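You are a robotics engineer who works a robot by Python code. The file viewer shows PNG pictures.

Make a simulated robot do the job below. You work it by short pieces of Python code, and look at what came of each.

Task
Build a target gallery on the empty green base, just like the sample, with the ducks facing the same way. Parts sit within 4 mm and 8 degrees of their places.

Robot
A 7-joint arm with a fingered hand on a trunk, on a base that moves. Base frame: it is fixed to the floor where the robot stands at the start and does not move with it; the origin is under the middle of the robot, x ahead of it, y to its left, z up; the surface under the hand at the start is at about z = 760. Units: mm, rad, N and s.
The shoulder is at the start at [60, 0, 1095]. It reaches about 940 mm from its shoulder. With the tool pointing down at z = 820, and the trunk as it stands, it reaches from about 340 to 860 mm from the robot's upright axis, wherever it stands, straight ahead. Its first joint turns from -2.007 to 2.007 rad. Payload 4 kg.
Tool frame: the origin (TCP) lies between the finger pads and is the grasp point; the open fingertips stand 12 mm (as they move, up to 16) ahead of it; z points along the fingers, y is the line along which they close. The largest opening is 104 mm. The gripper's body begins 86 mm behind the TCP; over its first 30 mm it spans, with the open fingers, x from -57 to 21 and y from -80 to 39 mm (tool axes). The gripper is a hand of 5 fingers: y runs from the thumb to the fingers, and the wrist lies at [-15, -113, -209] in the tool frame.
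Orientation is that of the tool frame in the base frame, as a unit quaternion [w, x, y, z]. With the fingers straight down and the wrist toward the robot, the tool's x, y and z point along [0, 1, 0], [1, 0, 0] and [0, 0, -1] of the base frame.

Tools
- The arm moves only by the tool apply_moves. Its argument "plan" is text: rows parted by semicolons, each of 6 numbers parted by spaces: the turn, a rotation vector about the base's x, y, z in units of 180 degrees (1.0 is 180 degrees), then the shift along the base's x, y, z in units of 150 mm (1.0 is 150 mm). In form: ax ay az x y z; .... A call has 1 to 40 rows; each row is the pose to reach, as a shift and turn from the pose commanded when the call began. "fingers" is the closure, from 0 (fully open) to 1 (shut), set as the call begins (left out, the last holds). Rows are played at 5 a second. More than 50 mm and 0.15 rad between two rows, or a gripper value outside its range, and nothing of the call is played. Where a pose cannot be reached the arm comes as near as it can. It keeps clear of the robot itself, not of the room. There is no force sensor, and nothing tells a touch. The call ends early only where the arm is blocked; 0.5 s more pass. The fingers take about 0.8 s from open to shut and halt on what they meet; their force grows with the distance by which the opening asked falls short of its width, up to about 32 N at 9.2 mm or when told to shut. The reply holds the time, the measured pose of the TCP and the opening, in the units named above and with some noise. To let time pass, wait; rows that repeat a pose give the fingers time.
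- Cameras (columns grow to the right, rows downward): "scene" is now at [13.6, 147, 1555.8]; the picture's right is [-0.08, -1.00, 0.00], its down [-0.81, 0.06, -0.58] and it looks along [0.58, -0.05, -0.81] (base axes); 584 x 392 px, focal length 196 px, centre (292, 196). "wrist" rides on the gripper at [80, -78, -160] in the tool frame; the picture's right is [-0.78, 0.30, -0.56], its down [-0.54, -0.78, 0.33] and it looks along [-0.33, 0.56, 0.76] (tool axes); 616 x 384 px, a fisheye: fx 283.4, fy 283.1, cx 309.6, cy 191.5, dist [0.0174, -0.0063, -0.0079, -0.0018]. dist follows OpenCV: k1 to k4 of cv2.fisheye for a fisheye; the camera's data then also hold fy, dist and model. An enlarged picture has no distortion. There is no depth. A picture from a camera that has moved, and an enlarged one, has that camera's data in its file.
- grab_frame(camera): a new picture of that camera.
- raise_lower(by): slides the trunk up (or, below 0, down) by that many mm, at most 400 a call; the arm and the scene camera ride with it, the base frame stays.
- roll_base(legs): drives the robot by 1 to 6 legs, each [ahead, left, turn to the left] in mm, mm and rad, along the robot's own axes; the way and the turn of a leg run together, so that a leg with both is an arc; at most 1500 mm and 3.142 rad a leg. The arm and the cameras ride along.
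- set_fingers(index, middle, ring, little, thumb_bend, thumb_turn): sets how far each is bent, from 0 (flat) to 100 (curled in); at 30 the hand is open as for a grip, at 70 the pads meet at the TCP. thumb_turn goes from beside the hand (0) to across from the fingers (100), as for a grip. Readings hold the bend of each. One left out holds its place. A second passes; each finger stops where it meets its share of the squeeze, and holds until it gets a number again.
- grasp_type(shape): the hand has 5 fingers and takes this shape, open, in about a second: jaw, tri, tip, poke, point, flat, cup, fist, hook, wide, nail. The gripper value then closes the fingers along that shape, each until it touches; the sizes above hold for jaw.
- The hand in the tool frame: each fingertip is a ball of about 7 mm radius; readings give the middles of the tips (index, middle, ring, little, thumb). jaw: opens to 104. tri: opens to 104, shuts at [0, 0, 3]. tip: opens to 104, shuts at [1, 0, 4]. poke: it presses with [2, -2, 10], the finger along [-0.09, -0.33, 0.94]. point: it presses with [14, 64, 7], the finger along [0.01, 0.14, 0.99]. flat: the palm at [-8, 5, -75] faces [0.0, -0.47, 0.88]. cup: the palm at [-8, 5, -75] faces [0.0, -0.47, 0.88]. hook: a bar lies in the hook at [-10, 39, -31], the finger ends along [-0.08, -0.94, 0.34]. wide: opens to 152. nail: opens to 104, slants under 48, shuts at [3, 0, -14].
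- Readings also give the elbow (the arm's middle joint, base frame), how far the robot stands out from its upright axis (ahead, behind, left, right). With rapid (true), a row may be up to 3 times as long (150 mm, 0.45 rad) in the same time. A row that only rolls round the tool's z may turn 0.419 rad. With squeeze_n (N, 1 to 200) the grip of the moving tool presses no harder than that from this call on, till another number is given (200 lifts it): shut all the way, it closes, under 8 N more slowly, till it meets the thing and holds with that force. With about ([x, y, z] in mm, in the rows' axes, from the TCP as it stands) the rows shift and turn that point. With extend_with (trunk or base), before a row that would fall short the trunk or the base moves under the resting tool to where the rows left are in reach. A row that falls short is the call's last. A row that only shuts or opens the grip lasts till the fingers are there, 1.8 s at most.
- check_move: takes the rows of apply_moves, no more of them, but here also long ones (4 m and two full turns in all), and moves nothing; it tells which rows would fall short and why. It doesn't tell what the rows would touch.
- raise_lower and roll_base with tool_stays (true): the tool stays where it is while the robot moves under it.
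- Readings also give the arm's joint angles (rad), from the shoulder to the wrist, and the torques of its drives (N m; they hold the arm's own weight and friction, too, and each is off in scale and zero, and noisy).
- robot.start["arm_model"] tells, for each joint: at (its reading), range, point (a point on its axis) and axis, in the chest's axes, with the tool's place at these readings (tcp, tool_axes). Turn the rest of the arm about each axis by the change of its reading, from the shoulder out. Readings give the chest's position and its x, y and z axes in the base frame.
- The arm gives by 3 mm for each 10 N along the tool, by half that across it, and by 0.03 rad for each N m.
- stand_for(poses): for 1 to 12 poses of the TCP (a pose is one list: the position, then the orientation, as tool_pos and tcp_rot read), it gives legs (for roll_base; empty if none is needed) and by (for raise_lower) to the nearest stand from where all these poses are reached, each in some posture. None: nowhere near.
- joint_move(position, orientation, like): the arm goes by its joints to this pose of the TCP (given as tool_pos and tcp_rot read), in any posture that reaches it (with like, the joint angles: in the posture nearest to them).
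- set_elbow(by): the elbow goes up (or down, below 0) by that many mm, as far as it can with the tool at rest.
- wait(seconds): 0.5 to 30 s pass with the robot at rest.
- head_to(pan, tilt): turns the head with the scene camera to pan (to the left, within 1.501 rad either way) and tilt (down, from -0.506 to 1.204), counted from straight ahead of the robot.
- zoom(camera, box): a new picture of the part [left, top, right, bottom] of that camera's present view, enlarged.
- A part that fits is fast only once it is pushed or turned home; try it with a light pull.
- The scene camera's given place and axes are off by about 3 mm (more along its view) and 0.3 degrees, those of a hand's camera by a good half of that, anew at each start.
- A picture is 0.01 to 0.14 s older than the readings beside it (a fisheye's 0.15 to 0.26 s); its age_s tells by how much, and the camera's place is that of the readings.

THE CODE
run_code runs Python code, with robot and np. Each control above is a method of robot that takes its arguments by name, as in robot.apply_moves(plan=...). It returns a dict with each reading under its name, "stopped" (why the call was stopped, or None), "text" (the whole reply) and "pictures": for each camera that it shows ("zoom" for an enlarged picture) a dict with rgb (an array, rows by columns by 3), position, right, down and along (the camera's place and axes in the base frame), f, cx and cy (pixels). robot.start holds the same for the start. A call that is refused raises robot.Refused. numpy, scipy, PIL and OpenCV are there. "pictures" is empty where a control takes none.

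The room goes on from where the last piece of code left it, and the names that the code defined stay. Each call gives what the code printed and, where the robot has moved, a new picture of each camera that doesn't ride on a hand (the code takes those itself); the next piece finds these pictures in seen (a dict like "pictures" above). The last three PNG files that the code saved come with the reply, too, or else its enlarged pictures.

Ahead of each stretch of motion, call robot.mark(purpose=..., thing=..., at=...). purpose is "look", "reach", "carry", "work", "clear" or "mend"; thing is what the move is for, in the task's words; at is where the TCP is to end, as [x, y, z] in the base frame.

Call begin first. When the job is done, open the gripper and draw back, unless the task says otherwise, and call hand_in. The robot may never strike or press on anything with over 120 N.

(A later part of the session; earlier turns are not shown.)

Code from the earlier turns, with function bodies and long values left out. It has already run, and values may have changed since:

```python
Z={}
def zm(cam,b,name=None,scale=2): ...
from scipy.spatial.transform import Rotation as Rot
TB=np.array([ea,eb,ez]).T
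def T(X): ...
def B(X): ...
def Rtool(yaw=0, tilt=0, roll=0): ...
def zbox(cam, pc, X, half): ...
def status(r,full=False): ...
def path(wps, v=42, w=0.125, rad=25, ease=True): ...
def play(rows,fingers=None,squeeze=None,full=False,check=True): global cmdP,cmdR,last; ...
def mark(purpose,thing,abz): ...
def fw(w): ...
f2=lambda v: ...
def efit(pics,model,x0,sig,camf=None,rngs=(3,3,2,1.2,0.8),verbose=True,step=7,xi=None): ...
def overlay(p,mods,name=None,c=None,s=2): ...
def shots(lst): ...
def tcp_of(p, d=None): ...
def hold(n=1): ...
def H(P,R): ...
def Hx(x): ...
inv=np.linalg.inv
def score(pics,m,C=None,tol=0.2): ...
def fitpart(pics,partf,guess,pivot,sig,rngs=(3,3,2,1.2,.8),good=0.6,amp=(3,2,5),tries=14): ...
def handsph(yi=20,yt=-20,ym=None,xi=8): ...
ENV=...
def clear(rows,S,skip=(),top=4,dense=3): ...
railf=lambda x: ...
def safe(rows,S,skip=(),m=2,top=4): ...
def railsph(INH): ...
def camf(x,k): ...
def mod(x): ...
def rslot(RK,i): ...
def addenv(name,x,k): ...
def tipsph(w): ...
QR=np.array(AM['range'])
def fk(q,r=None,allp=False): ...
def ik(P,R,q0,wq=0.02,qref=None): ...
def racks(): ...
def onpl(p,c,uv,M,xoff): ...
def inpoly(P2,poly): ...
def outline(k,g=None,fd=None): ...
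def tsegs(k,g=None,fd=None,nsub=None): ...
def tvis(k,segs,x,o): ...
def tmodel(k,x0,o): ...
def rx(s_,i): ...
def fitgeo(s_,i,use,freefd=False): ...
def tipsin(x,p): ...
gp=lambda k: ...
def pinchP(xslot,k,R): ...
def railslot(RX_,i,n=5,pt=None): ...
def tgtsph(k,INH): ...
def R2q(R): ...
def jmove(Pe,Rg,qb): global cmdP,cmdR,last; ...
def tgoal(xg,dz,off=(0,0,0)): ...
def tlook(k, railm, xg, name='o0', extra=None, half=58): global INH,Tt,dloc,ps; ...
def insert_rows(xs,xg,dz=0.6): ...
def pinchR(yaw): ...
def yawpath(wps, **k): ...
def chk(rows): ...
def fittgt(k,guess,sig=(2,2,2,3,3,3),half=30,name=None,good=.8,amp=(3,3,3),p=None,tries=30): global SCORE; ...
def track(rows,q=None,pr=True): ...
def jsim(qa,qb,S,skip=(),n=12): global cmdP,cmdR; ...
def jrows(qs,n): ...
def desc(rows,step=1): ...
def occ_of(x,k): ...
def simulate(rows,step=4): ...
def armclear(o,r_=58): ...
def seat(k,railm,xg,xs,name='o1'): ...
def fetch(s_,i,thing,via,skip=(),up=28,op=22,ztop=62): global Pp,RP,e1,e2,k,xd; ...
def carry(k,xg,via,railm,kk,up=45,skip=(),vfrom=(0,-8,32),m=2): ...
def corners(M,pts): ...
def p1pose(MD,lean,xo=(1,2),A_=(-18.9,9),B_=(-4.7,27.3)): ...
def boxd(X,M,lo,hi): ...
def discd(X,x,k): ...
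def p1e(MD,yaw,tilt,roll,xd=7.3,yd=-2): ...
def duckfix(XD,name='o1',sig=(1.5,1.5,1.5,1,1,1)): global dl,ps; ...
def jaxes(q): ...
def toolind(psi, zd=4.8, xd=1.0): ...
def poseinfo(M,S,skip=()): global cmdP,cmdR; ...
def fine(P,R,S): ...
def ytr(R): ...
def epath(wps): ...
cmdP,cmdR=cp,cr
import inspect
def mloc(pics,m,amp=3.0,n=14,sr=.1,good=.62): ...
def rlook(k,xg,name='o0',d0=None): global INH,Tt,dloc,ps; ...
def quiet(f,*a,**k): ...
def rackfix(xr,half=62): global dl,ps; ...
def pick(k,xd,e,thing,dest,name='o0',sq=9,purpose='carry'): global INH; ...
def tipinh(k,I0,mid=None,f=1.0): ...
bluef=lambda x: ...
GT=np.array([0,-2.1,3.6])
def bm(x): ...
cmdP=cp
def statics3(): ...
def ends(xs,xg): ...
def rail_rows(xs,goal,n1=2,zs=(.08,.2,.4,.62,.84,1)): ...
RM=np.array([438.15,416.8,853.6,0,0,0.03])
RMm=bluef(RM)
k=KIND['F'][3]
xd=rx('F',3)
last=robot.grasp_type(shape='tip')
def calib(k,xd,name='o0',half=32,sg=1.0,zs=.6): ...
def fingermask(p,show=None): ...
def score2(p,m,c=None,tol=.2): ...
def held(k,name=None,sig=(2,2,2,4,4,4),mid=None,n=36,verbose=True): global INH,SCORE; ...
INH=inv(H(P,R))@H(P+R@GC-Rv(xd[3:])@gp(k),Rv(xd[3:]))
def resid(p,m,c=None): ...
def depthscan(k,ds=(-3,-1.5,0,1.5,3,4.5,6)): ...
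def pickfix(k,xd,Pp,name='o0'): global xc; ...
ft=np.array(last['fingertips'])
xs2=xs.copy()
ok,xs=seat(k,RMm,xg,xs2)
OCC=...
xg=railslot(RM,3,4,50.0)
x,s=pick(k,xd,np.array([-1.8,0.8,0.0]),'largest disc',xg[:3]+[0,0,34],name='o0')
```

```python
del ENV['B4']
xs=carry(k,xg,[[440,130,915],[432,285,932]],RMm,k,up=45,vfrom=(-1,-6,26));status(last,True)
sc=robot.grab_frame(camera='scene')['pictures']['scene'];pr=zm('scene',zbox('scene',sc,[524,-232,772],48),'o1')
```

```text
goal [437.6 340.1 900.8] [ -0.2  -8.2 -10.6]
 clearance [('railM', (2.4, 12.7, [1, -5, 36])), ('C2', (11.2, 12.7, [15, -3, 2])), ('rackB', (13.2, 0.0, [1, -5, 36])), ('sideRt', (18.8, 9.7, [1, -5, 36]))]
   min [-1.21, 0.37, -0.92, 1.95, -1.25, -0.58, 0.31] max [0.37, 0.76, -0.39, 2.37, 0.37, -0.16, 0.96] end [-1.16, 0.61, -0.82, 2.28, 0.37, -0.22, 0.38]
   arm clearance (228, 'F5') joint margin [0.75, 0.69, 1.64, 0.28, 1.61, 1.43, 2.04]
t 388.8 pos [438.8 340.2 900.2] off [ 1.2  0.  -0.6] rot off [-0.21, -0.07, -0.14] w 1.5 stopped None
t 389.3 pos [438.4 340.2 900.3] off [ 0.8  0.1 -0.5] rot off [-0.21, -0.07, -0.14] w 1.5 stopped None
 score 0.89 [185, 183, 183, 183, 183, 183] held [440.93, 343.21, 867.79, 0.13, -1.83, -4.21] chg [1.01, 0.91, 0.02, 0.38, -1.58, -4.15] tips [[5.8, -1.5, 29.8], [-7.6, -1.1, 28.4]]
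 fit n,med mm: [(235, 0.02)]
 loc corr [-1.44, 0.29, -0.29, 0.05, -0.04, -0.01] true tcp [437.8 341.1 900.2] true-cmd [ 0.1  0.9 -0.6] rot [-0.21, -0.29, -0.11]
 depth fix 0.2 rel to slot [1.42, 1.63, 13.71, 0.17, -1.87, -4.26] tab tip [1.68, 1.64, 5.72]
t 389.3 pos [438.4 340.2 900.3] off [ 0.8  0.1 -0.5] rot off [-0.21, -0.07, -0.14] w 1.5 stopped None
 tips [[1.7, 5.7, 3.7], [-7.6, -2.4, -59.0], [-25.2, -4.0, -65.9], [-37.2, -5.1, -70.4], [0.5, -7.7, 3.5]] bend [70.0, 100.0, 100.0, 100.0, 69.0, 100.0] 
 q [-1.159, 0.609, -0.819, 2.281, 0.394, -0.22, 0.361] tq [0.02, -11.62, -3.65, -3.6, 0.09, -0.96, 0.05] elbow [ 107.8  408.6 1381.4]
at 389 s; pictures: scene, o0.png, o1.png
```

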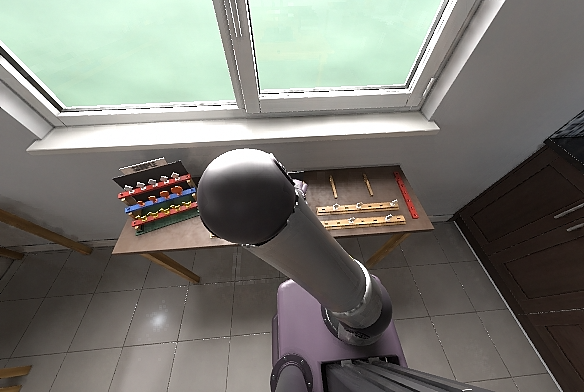

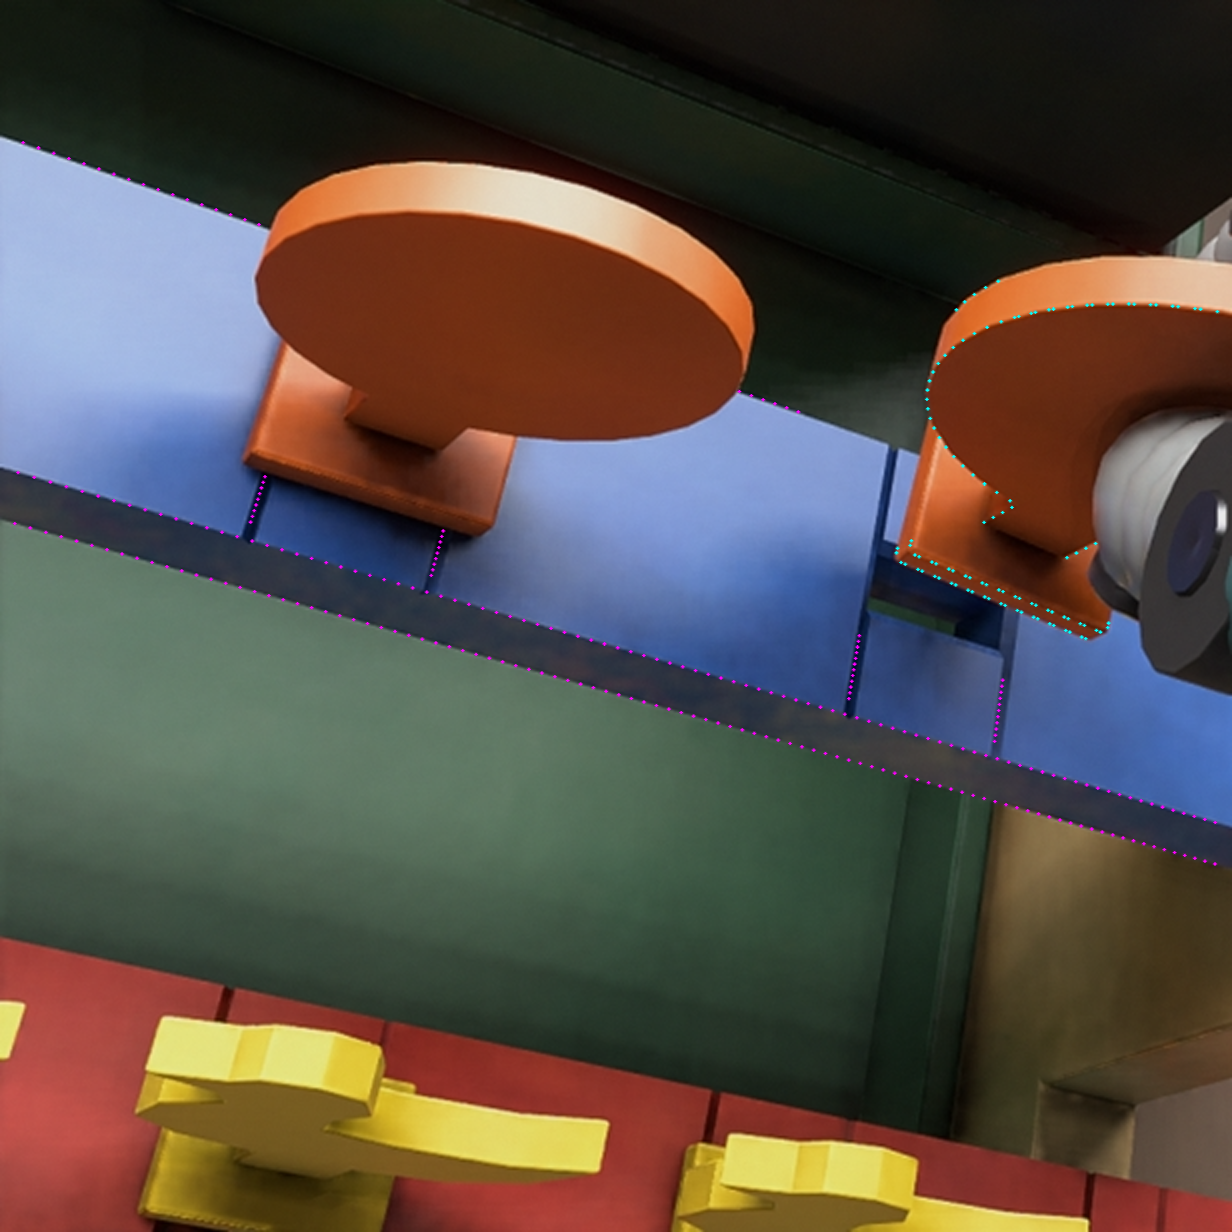

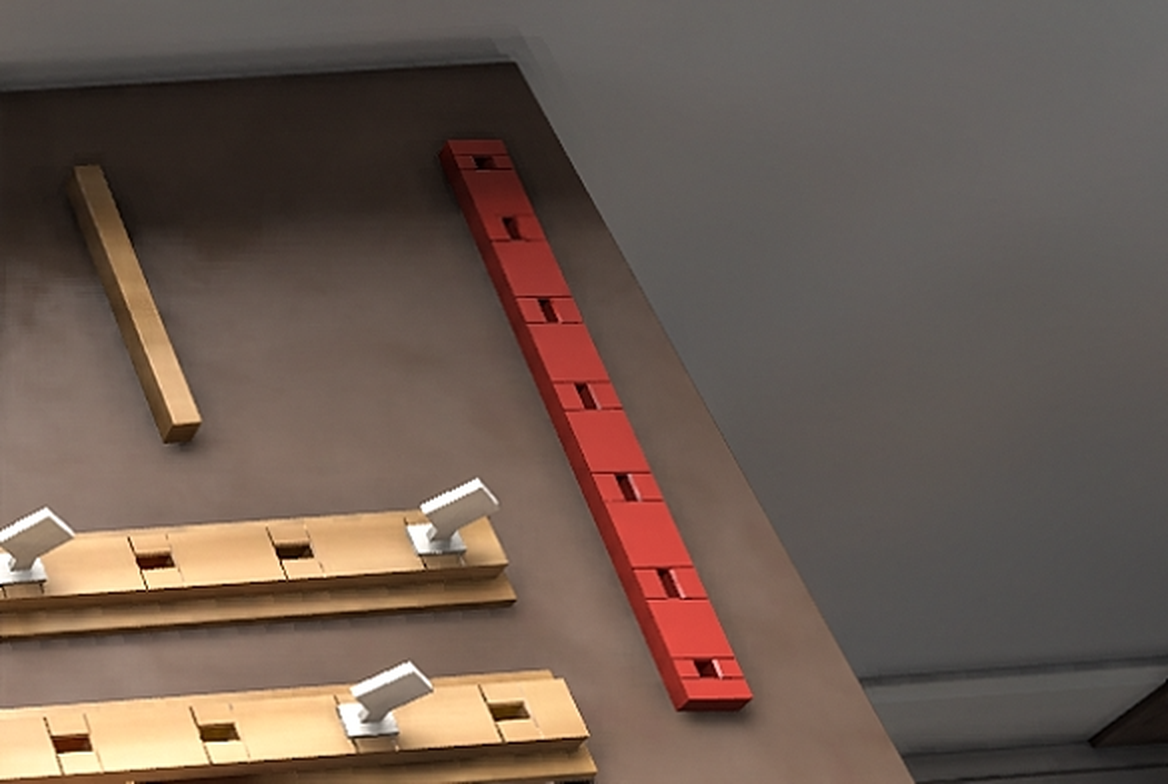

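```python
Z['pr']=pr
xs2=xs.copy();xs2[:3]+=[-0.3,0.0,0];xs2[5]+=0.8
ok,xs=seat(k,RMm,xg,xs2);status(last,True)
```

```text
t 391.0 pos [437.9 337.1 887.5] off [ 0.1 -1.4  0.1] rot off [-0.08, -0.27, -0.06] w 1.5 stopped None
 score 0.90 [184, 184, 184, 184, 184, 184] held [440.22, 340.33, 854.33, 0.59, -0.98, -1.7] chg [0.27, 0.39, 0.29, 0.44, -0.84, -1.02] tips [[5.9, -1.4, 29.6], [-7.8, -0.0, 28.8]]
 fit n,med mm: [(233, 0.02)]
 loc corr [-2.35, 0.74, 0.2, 0.03, -0.04, -0.0] true tcp [436.9 338.2 887.2] true-cmd [-0.9 -0.3 -0.2] rot [-0.01, -0.48, -0.02]
 depth fix 0.2 rel to slot [-0.22, -0.8, 0.75, 0.62, -1.02, -1.73] tab tip [-0.07, -0.72, -7.25]
 seated
t 391.5 pos [438.1 337.2 887.6] off [ 0.3 -1.3  0.2] rot off [-0.08, -0.27, -0.06] w 1.5 stopped None
 tips [[1.7, 5.7, 3.7], [-7.6, -2.4, -59.0], [-25.2, -4.0, -65.9], [-37.2, -5.1, -70.4], [1.8, -8.0, 3.1]] bend [70.0, 100.0, 100.0, 100.0, 69.0, 100.0] 
 q [-1.011, 0.59, -0.691, 2.283, 0.284, -0.265, 0.363] tq [0.01, -12.54, -3.45, -3.41, 0.13, -0.93, 0.04] elbow [ 133.7  391.4 1385.6]
at 391 s; pictures: scene, o1.png
```

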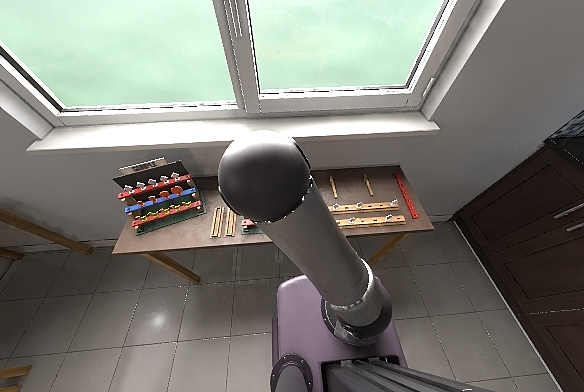

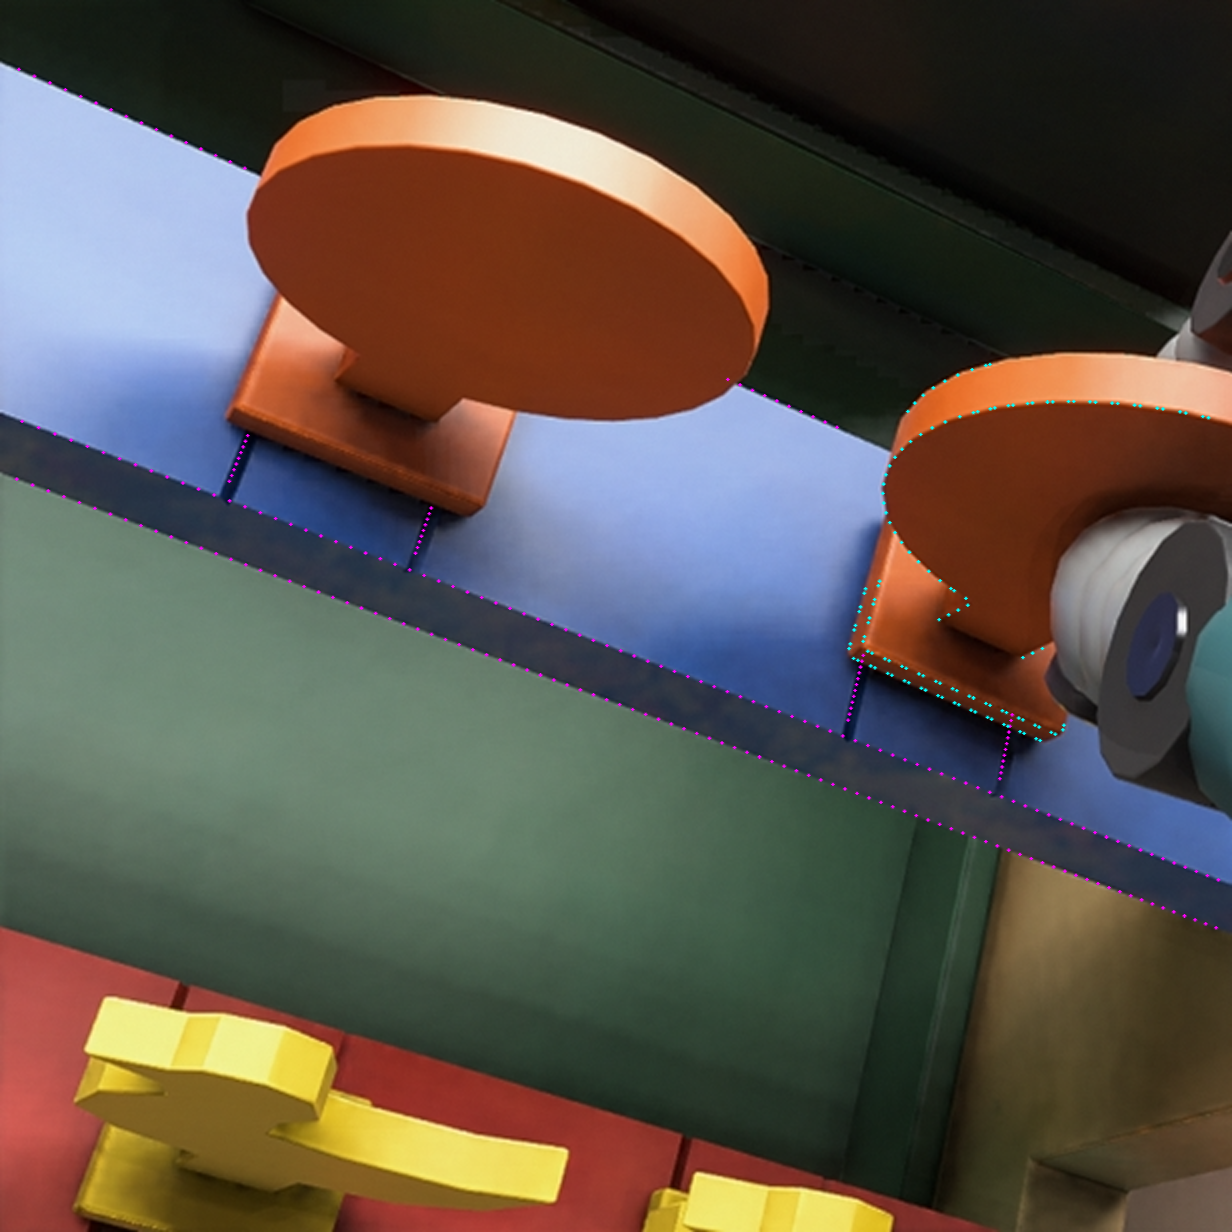

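```python
addenv('C3',xg,k);OCC+=occ_of(xg,k)
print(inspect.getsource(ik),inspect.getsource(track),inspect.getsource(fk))
best=None
for yw in (87,90,84):
  for da in (0,-6,6):
    x0=np.array([524+da,-232,771.6,0,0,yw]);x,sd=efit([pr],railf,x0,[5,5,.3,.1,.1,2],rngs=(5,4,3,2,1.2),verbose=False);s=score([pr],railf(x),tol=.5)
    if best is None or s>best[0]: best=(s,x)
XR=best[1];print(best);overlay(pr,[railf(XR),racks()],'o0')
```

```text
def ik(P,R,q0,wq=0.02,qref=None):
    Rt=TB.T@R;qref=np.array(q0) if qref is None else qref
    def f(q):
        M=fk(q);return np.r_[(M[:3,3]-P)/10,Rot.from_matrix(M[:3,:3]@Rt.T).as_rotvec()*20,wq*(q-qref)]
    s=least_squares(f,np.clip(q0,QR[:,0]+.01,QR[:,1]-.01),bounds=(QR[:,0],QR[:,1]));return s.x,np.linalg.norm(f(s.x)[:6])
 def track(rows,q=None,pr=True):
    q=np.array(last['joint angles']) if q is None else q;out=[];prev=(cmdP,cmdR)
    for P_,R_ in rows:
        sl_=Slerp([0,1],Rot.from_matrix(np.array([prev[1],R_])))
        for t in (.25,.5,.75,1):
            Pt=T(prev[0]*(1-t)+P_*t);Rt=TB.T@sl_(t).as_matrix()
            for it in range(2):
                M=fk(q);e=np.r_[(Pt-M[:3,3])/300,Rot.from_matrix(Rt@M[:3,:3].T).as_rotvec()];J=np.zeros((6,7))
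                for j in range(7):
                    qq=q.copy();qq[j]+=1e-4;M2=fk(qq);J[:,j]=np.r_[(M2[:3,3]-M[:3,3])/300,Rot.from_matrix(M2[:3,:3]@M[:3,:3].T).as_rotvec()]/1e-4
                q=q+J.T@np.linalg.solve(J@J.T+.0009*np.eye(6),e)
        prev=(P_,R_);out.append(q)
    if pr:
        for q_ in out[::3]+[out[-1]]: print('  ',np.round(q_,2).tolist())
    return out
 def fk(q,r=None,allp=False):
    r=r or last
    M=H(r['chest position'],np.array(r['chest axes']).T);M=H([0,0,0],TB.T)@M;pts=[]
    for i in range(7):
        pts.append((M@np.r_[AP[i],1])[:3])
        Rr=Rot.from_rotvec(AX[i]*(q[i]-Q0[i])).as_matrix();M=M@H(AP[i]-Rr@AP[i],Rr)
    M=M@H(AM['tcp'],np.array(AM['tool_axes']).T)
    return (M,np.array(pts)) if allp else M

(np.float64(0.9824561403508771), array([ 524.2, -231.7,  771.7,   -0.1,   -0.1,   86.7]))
at 391 s; pictures: o0.png
```

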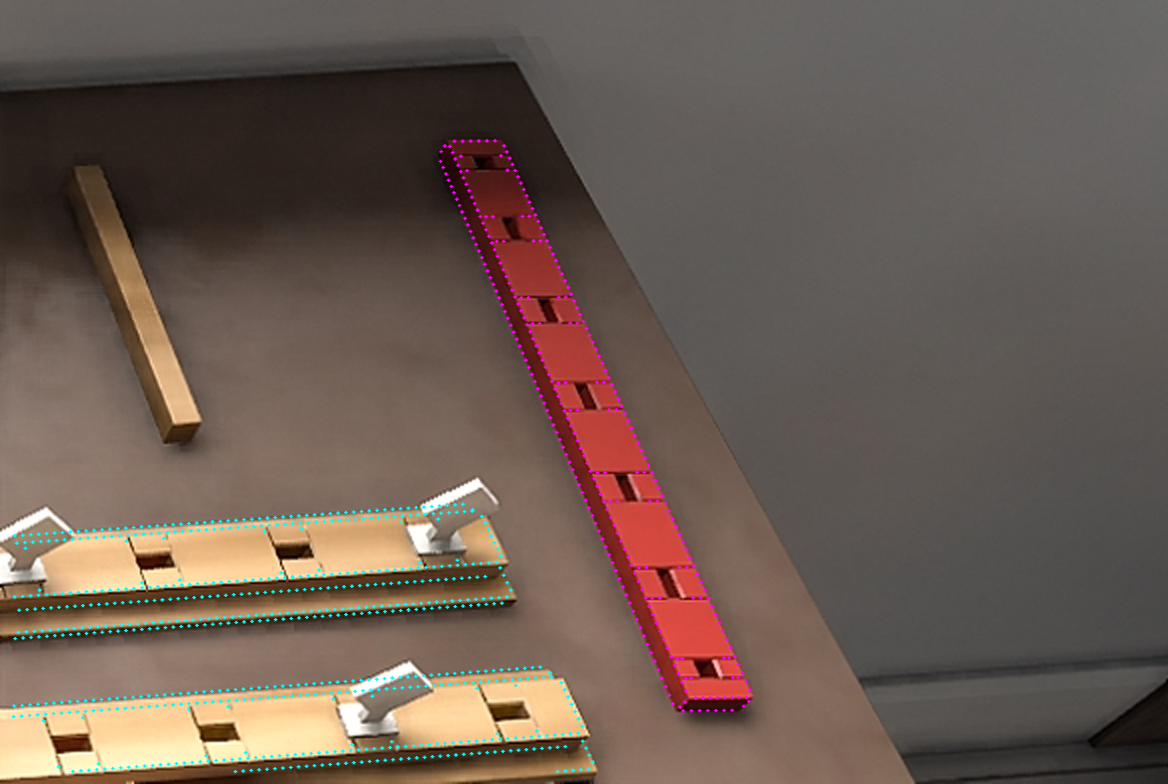

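```python
def iksols(P,R,n=60,seed=0):
    rs=np.random.RandomState(seed);out=[]
    for i in range(n):
        q0=rs.uniform(QR[:,0]*.8,QR[:,1]*.8);q0[1]=rs.uniform(.3,1.6);q0[3]=rs.uniform(1,2);q0[0]*=.6;q0[2]*=.6
        q,e=ik(np.array(P,float),R,q0,wq=.005)
        if e<.02: out.append((round(float(np.minimum(q-QR[:,0],QR[:,1]-q).min()),2),np.round(q,2).tolist(),quiet(armclear,[q])))
    out.sort(key=lambda r_:(np.sign(r_[1][5]),np.sign(r_[1][6]),r_[1][2]));return out
print(np.round(QR,2).tolist())
for s_ in iksols([479.6,416.45,903],Rtool(180,4,0),70): print(s_)
```

```text
[[-1.95, 1.95], [-0.31, 2.71], [-2.57, 2.57], [0.03, 2.65], [-2.86, 2.86], [-2.01, 2.01], [-3.0, 3.0]]
(0.05, [-0.9, 1.32, -1.25, 1.16, -2.04, -1.95, -0.2], 106)
(0.19, [-0.82, 1.17, -0.97, 1.16, -2.27, -1.81, -0.1], 109)
(0.22, [-0.8, 1.14, -0.9, 1.16, -2.32, -1.79, -0.07], 110)
(0.26, [-0.76, 1.1, -0.81, 1.16, -2.39, -1.75, -0.04], 110)
(0.28, [-0.73, 1.07, -0.73, 1.16, -2.44, -1.72, -0.01], 111)
(0.29, [-0.72, 1.06, -0.71, 1.16, -2.46, -1.72, 0.0], 111)
(0.32, [-0.67, 1.03, -0.6, 1.16, -2.54, -1.68, 0.05], 111)
(0.24, [-0.61, 1.0, -0.49, 1.16, -2.62, -1.65, 0.1], 111)
(0.17, [-0.55, 0.98, -0.37, 1.16, -2.7, -1.63, 0.14], 111)
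(0.08, [-0.49, 0.96, -0.25, 1.16, -2.78, -1.61, 0.19], 111)
(0.0, [-0.42, 0.95, -0.13, 1.16, -2.86, -1.59, 0.25], 111)
(0.0, [-0.42, 0.95, -0.13, 1.16, -2.86, -1.59, 0.25], 111)
(0.0, [-0.42, 0.95, -0.13, 1.16, -2.86, -1.59, 0.25], 111)
(0.0, [-0.42, 0.95, -0.13, 1.16, -2.86, -1.59, 0.25], 111)
(0.0, [-0.42, 0.95, -0.13, 1.16, -2.86, -1.59, 0.25], 111)
(0.0, [-0.01, 1.05, 0.66, 1.16, 2.86, -1.59, 0.61], 103)
(0.0, [-0.01, 1.05, 0.66, 1.16, 2.86, -1.59, 0.61], 103)
(0.0, [-0.01, 1.05, 0.66, 1.16, 2.86, -1.59, 0.61], 103)
(0.0, [-0.01, 1.05, 0.66, 1.16, 2.86, -1.59, 0.61], 103)
(0.0, [-0.01, 1.05, 0.66, 1.16, 2.86, -1.59, 0.61], 103)
(0.0, [-0.01, 1.05, 0.66, 1.16, 2.86, -1.59, 0.61], 103)
(0.0, [-0.01, 1.05, 0.66, 1.16, 2.86, -1.59, 0.61], 103)
(0.0, [-0.01, 1.05, 0.66, 1.16, 2.86, -1.59, 0.61], 103)
(0.0, [-0.01, 1.05, 0.66, 1.16, 2.86, -1.59, 0.61], 103)
(0.0, [-0.01, 1.05, 0.66, 1.16, 2.86, -1.59, 0.61], 103)
(0.04, [0.02, 1.07, 0.72, 1.16, 2.82, -1.6, 0.64], 102)
(0.14, [0.07, 1.12, 0.85, 1.16, 2.72, -1.62, 0.7], 100)
(0.24, [0.12, 1.17, 0.97, 1.16, 2.62, -1.65, 0.76], 98)
(0.26, [0.13, 1.18, 0.99, 1.16, 2.6, -1.66, 0.77], 97)
(0.32, [0.15, 1.22, 1.06, 1.16, 2.54, -1.68, 0.81], 96)
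(0.29, [0.18, 1.28, 1.17, 1.16, 2.45, -1.72, 0.86], 94)
(0.09, [0.23, 1.52, 1.57, 1.16, 2.1, -1.91, 1.03], 85)
(0.0, [-0.56, 0.98, -0.38, 1.16, 0.45, 1.63, -3.0], 111)
(0.03, [-0.52, 0.97, -0.31, 1.16, 0.4, 1.62, -2.97], 111)
(0.08, [-0.45, 0.96, -0.18, 1.16, 0.32, 1.6, -2.92], 111)
(0.09, [-0.45, 0.95, -0.17, 1.16, 0.31, 1.59, -2.91], 111)
(0.16, [-0.36, 0.95, -0.01, 1.16, 0.2, 1.58, -2.84], 110)
(0.19, [-0.32, 0.95, 0.06, 1.16, 0.15, 1.57, -2.81], 110)
(0.2, [-0.31, 0.95, 0.08, 1.16, 0.14, 1.57, -2.8], 110)
(0.24, [-0.26, 0.95, 0.16, 1.16, 0.08, 1.56, -2.77], 109)
(0.25, [-0.25, 0.96, 0.19, 1.16, 0.06, 1.56, -2.75], 109)
(0.33, [-0.15, 0.98, 0.37, 1.16, -0.06, 1.56, -2.67], 107)
(0.34, [-0.14, 0.98, 0.4, 1.16, -0.08, 1.56, -2.66], 107)
(0.35, [-0.13, 0.99, 0.41, 1.16, -0.09, 1.56, -2.65], 107)
(0.43, [-0.03, 1.03, 0.61, 1.16, -0.24, 1.58, -2.56], 104)
(0.42, [-0.03, 1.04, 0.62, 1.16, -0.25, 1.58, -2.55], 104)
(0.4, [0.04, 1.09, 0.77, 1.16, -0.37, 1.61, -2.48], 102)
(0.39, [0.06, 1.11, 0.82, 1.16, -0.4, 1.62, -2.45], 101)
(0.39, [0.07, 1.11, 0.84, 1.16, -0.41, 1.62, -2.45], 101)
(0.37, [0.09, 1.14, 0.91, 1.16, -0.47, 1.63, -2.41], 99)
(0.37, [0.1, 1.14, 0.91, 1.16, -0.47, 1.64, -2.41], 99)
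(0.37, [0.1, 1.15, 0.92, 1.16, -0.48, 1.64, -2.4], 99)
(0.36, [0.11, 1.16, 0.94, 1.16, -0.5, 1.64, -2.39], 99)
(0.36, [0.11, 1.16, 0.96, 1.16, -0.51, 1.65, -2.39], 98)
(0.35, [0.13, 1.19, 1.0, 1.16, -0.55, 1.66, -2.36], 97)
(0.34, [0.14, 1.2, 1.03, 1.16, -0.57, 1.67, -2.35], 97)
(0.31, [0.16, 1.24, 1.11, 1.16, -0.64, 1.7, -2.31], 95)
(0.05, [-0.9, 1.31, -1.24, 1.16, 1.09, 1.95, 2.95], 106)
(0.05, [-0.9, 1.31, -1.24, 1.16, 1.09, 1.95, 2.95], 106)
(0.0, [-0.86, 1.23, -1.08, 1.16, 0.97, 1.87, 3.0], 108)
(0.0, [-0.86, 1.23, -1.08, 1.16, 0.97, 1.87, 3.0], 108)
(0.0, [-0.86, 1.23, -1.08, 1.16, 0.97, 1.87, 3.0], 108)
(0.0, [-0.86, 1.23, -1.08, 1.16, 0.97, 1.87, 3.0], 108)
(0.0, [-0.86, 1.23, -1.08, 1.16, 0.97, 1.87, 3.0], 108)
(0.0, [-0.86, 1.23, -1.08, 1.16, 0.97, 1.87, 3.0], 108)
(0.0, [-0.86, 1.23, -1.08, 1.16, 0.97, 1.87, 3.0], 108)
(0.0, [-0.86, 1.23, -1.08, 1.16, 0.97, 1.87, 3.0], 108)
(0.0, [-0.86, 1.23, -1.08, 1.16, 0.97, 1.87, 3.0], 108)
(0.0, [-0.86, 1.23, -1.08, 1.16, 0.97, 1.87, 3.0], 108)
(0.0, [-0.86, 1.23, -1.08, 1.16, 0.97, 1.87, 3.0], 108)
at 391 s; pictures: none, as the robot has not moved
```

```python
RP=Rtool(86.7,-1.0,1.2);Pp=XR[:3]+[0,0,-2.7]-(TB.T@RP)@GT;print(Pp)
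ss=iksols(Pp,RP,30);print(len(ss))
for s_ in ss[::2]: print(s_)
P0=T(cmdP);E0=np.array(ytr(TB.T@cmdR));E1=np.array([86.7,-1,1.2])
wps=epath([(P0,E0),(P0+[-2,0,36],E0),([445,230,925],[5,-4,0]),(Pp+[-15,40,85],E1-[6,0,0]),(Pp+[0,0,55],E1),(Pp,E1)])
rows=path(wps,v=44,w=0.14,rad=35);o=simulate(rows);armclear(o);chk(rows)
r_=robot.stand_for(poses=[list(B(Pp))+list(np.roll(Rot.from_matrix(RP).as_quat(),1))]);print(r_['text'][:400])
```

```text
[ 524.4 -229.6  772.6]
0
   min [-1.06, 0.33, -0.75, -2.13, -2.54, -2.56, 0.29] max [1.37, 2.63, 0.13, 2.31, 0.29, -0.18, 1.72] end [1.21, 2.3, -0.46, -1.36, -2.1, -2.27, 1.4]
   arm clearance (106, 'F5') joint margin [0.59, 0.07, 1.81, -2.16, 0.32, -0.55, 1.29]
18 rows: would fall short: row 14, 15, 16, 17, 18 (row 14: joint 4 at its end (1 is at the shoulder); short by 3.0 mm and 0.017 rad; no clear posture reaches the last pose from here; it does with the base 0.0 mm ahead and -200.0 to the left; with extend_with the robot looks for a place from which the rows are in reach)
legs: [[150.0, -150.0, 0.0]]
by: -100.0
at 391 s; pictures: scene
```

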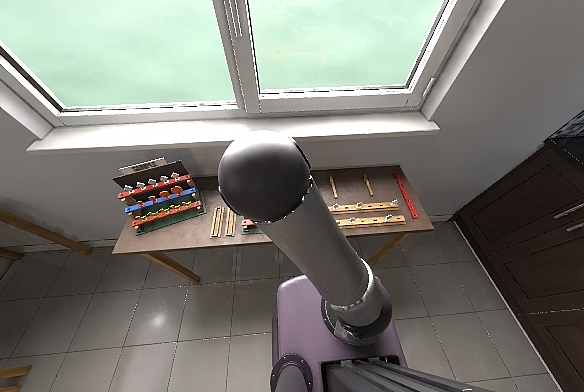

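```python
import copy
RP=Rtool(-93.3,-1.0,1.2);Pp=XR[:3]+[0,0,-2.7]-(TB.T@RP)@GT;print(Pp)
last0=last
def bestmargin(P,R,q0,dz=0):
    global last
    last=dict(last0);last['chest position']=list(np.array(last0['chest position'])+[0,0,dz]);best=None
    for q3 in np.linspace(-2,0.5,14):
        q_=np.array(q0,float);q_[2]=q3
        q,e=ik(np.array(P,float),R,q_,wq=.005)
        m=np.minimum(q-QR[:,0],QR[:,1]-q).min()
        if e<.02 and (best is None or m>best[0]): best=(round(m,2),np.round(q,2).tolist())
    last=last0;return best
for dz in (-60,0,60,120,180):
    print(dz,'place',bestmargin([479.6,416.45,903],Rtool(-180,5,0),[-.9,1.3,-1.2,1.16,1.05,1.9,2.9],dz),'pick',bestmargin(Pp,RP,[.6,1.2,-.4,1.3,0,.5,1.5],dz))
P0=T(cmdP);E0=np.array(ytr(TB.T@cmdR));E1=np.array([-93.3,-1,1.2])
wps=epath([(P0,E0),(P0+[-2,0,36],E0),([445,230,925],[-18,-4,0]),(Pp+[-15,40,85],E1+[6,0,0]),(Pp+[0,0,55],E1),(Pp,E1)])
rows=path(wps,v=44,w=0.14,rad=35);o=simulate(rows);armclear(o);chk(rows);print(np.round(o[::2],2))
```

```text
[ 524.  -233.7  772.6]
-60 place (np.float64(0.01), [-0.89, 1.16, -1.19, 1.15, 0.96, 1.97, 3.0]) pick (np.float64(1.09), [0.22, 1.27, -0.83, 1.12, 0.31, 0.6, 1.0])
0 place (np.float64(0.05), [-0.92, 1.34, -1.3, 1.18, 1.14, 1.96, 2.93]) pick (np.float64(1.04), [0.24, 1.39, -0.8, 1.07, 0.3, 0.54, 1.07])
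60 place (np.float64(0.09), [-0.92, 1.47, -1.31, 1.18, 1.25, 1.92, 2.91]) pick (np.float64(0.95), [0.45, 1.4, -0.35, 0.99, -0.52, 0.53, 1.6])
120 place (np.float64(0.09), [-0.93, 1.64, -1.39, 1.15, 1.44, 1.92, 2.91]) pick (np.float64(0.83), [0.29, 1.67, -0.82, 0.86, 0.34, 0.5, 1.2])
180 place (np.float64(0.06), [-0.9, 1.73, -1.33, 1.08, 1.5, 1.83, 2.94]) pick (np.float64(0.64), [0.33, 1.85, -0.91, 0.67, 0.41, 0.53, 1.28])
   min [-1.09, 0.43, -0.91, 1.07, 0.18, -0.21, 0.3] max [0.2, 1.43, -0.68, 2.3, 0.48, 0.59, 0.97] end [0.2, 1.43, -0.9, 1.07, 0.48, 0.56, 0.97]
   arm clearance (114, 'sill') joint margin [0.86, 0.75, 1.66, 0.36, 2.39, 1.42, 2.03]
18 rows: every row is in reach
[[-1.1  0.5 -0.8  2.3  0.3 -0.2  0.3]
 [-0.9  0.5 -0.8  2.3  0.2 -0.1  0.3]
 [-0.7  0.5 -0.7  2.3  0.2 -0.1  0.3]
 [-0.4  0.6 -0.7  2.2  0.2 -0.1  0.4]
 [-0.2  0.7 -0.7  2.   0.2 -0.   0.5]
 [-0.1  0.8 -0.7  1.8  0.3  0.1  0.5]
 [ 0.   1.  -0.8  1.6  0.4  0.3  0.7]
 [ 0.1  1.3 -0.9  1.2  0.5  0.6  0.9]
 [ 0.2  1.4 -0.9  1.1  0.5  0.6  1. ]]
at 391 s; pictures: scene
```

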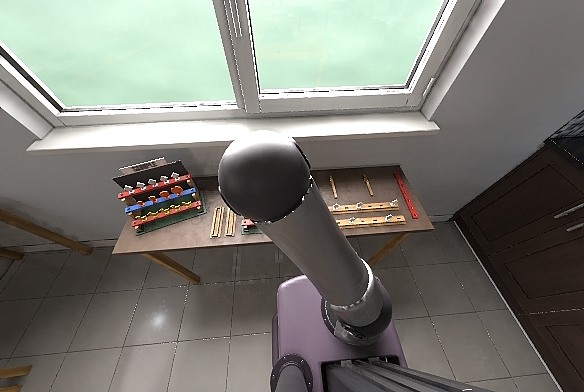

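```python
XT=np.array([481.75,416.6,899.0,0,0,0.0])
qpick=o[-1].copy();rows_pick=rows
INHp=inv(H(Pp,TB.T@RP))@Hx(XR)
def trial(wl,Pp,E1,q,INH_,pr=True,v=40,w=0.135):
    global cmdP,cmdR
    cp,cr=cmdP,cmdR;cmdP,cmdR=B(Pp),Rtool(*E1)
    try:
        rows=path(epath([(Pp,E1)]+wl),v=v,w=w,rad=35);o=np.array(track(rows,q=q.copy(),pr=False))
        clear(rows,np.vstack([handsph(15,-19,15),railsph(INH_)]),skip=('table',),top=6);armclear(o);print(len(rows),'max step',np.abs(np.diff(o,axis=0)).max().round(2))
        if pr: print(np.round(o[::3],2),np.round(o[-1],2))
    finally: cmdP,cmdR=cp,cr
    return rows,o
for wl in ([(Pp+[0,0,45],E1),([520,-150,890],[-55,-1,1]),([500,0,945],[15,-1,1]),([480,150,985],[85,-1,1]),([470,320,995],[150,0,1]),([470,410,975],[180,4,1]),([476,416,926],[180,4,1])],
           [(Pp+[0,0,45],E1),([520,-100,890],[-55,-1,1]),([500,80,945],[15,-1,1]),([480,230,990],[85,-1,1]),([470,360,995],[150,0,1]),([470,414,975],[180,4,1]),([476,416,926],[180,4,1])]):
    trial(wl,Pp,E1,qpick,INHp)
```

```text
clearance [('pinR', (0.5, 39.7, [130, -2, 8])), ('pinL', (1.1, 39.7, [-130, -2, 3])), ('wall', (9.3, 39.7, [0, -32, -39])), ('sideRt', (17.0, 39.7, [130, -2, 8])), ('sideLt', (17.5, 39.7, [-130, -2, 3])), ('C2', (25.5, 39.7, [8, 15, 4]))]
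   arm clearance (111, 'sill') joint margin [0.65, 1.0, 1.31, 0.92, 2.18, 0.2, 0.75]
40 max step 0.18
[[ 0.2  1.4 -0.9  1.1  0.5  0.6  1. ]
 [ 0.2  1.1 -0.8  1.3  0.4  0.4  0.6]
 [ 0.4  0.8 -0.4  1.6  0.3  0.2  0.2]
 [ 0.7  0.7  0.1  1.7  0.1  0.1 -0.2]
 [ 1.1  0.7  0.6  1.7  0.   0.2 -0.6]
 [ 1.3  0.8  0.9  1.7 -0.1  0.4 -0.9]
 [ 1.3  0.9  1.   1.7 -0.1  0.7 -1.1]
 [ 1.2  0.9  1.1  1.6 -0.2  0.9 -1.3]
 [ 1.1  1.   1.2  1.5 -0.2  1.2 -1.5]
 [ 0.9  1.   1.2  1.5 -0.3  1.4 -1.7]
 [ 0.7  1.1  1.2  1.4 -0.4  1.6 -1.8]
 [ 0.5  1.1  1.2  1.3 -0.5  1.7 -2. ]
 [ 0.2  1.2  1.2  1.2 -0.6  1.8 -2.2]
 [ 0.2  1.2  1.2  1.2 -0.7  1.8 -2.2]] [ 0.2  1.2  1.2  1.2 -0.7  1.8 -2.2]
 clearance [('pinR', (0.5, 39.7, [130, -2, 8])), ('pinL', (1.1, 39.7, [-130, -2, 3])), ('wall', (9.3, 39.7, [0, -32, -39])), ('sideRt', (17.0, 39.7, [130, -2, 8])), ('sideLt', (17.5, 39.7, [-130, -2, 3])), ('C2', (25.5, 39.7, [8, 15, 4]))]
   arm clearance (109, 'sill') joint margin [0.71, 0.91, 1.24, 0.77, 2.13, 0.17, 0.78]
40 max step 0.18
[[ 0.2  1.4 -0.9  1.1  0.5  0.6  1. ]
 [ 0.1  1.1 -0.8  1.4  0.4  0.4  0.6]
 [ 0.2  0.8 -0.5  1.7  0.3  0.1  0.2]
 [ 0.6  0.6  0.   1.8  0.1  0.1 -0.1]
 [ 0.9  0.6  0.5  1.9 -0.1  0.1 -0.4]
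 [ 1.2  0.7  0.9  1.9 -0.2  0.3 -0.7]
 [ 1.2  0.8  1.1  1.8 -0.2  0.5 -0.9]
 [ 1.2  0.9  1.2  1.7 -0.3  0.8 -1.1]
 [ 1.1  1.   1.3  1.6 -0.3  1.1 -1.3]
 [ 0.9  1.1  1.3  1.5 -0.4  1.3 -1.5]
 [ 0.7  1.1  1.3  1.4 -0.4  1.5 -1.7]
 [ 0.4  1.2  1.3  1.2 -0.5  1.7 -1.9]
 [ 0.2  1.2  1.3  1.2 -0.7  1.8 -2.1]
 [ 0.2  1.3  1.3  1.2 -0.7  1.8 -2.2]] [ 0.2  1.3  1.3  1.2 -0.7  1.8 -2.2]
at 391 s; pictures: none, as the robot has not moved
```

```python
Ph=Pp+[0,0,42]
wps=epath([(P0,E0),(P0+[-2,0,38],E0),([445,230,928],[-18,-4,0]),(Ph+[-12,45,40],E1+[6,0,0]),(Ph,E1)])
rows=hold(2)+path(wps,v=44,w=0.14,rad=35)
safe(rows,tipsph(22),skip=('C3',),top=5);assert armclear(simulate(rows))>25
poseinfo(H(Ph,TB.T@RP),handsph(59,-60,59))
mark('reach','top red rail',Pp)
r=play(rows,fingers=fw(22));last=robot.grasp_type(shape='tri');status(last,True)
ps=shots([([600,-236,772],60),([535,-232,772],50),([430,-226,772],45)])
for q in ps: fingermask(q)
P,R=tcp_of(ps[0])
x,sd,s=fitpart(ps,railf,XR,P,[3,3,3,.5,.5,1.5],amp=(.3,.3,1));print(f2(x),f2(sd))
overlay(ps[0],[railf(x)],'o0');overlay(ps[1],[railf(x)],'o1');overlay(ps[2],[railf(x)],'o2')
e=P+R@GT-(x[:3]+[0,0,-2.7]);print('err',e,'tool',ytr(R))
```

```text
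clearance [('pinR', (21.3, 4.7, [0, 18, 4])), ('railM', (22.2, 0.0, [0, -18, 3])), ('sill', (25.0, 18.7, [86, -88, -174])), ('sideRt', (27.6, 4.3, [0, 18, 4])), ('C2', (30.1, 0.0, [0, -18, 3]))]
   min [-1.11, 0.43, -0.92, 1.11, 0.18, -0.26, 0.29] max [0.19, 1.35, -0.68, 2.29, 0.47, 0.6, 0.93] end [0.19, 1.35, -0.92, 1.11, 0.47, 0.6, 0.93]
   arm clearance (115, 'sill') joint margin [0.85, 0.74, 1.65, 0.36, 2.39, 1.41, 2.08]
 clearance [('sill', (25.0, 0.0, [86, -88, -174])), ('table', (41.6, 0.0, [0, -60, 3])), ('rackB', (54.2, 0.0, [0, -60, 3])), ('B6', (62.0, 0.0, [0, -69, -17])), ('room', (83.6, 0.0, [86, -88, -174]))]
t 397.5 pos [ 524.  -234.7  813.5] off [ 0.  -1.  -1.1] rot off [0.14, 0.31, -0.26] w 23.5 stopped None
t 398.4 pos [ 524.  -234.5  813.7] off [ 0.  -0.8 -0.9] rot off [0.26, 0.33, -0.26] w 94.8 stopped None
 tips [[7.4, 56.5, 2.8], [-8.7, 52.7, 5.4], [-25.2, -6.6, -55.5], [-35.6, -9.6, -62.1], [-0.1, -59.2, 2.7]] bend [31.0, 34.0, 95.0, 96.0, 35.0, 98.0] 
 q [0.185, 1.353, -0.932, 1.105, 0.489, 0.614, 0.918] tq [-0.03, -22.71, -6.82, -3.76, -0.42, -0.56, 0.03] elbow [ 370.1  162.9 1171.6]
 part score 0.85 try 0
[525.46, -231.59, 769.38, 0.33, -0.28, 87.09] [0.04, 0.04, 0.1, 0.1, 0.12, 0.02]
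err [ 1.3 -1.1 43.3] tool [-93.4  -0.9   0.8]
at 401 s; pictures: scene, o0.png, o1.png, o2.png
```

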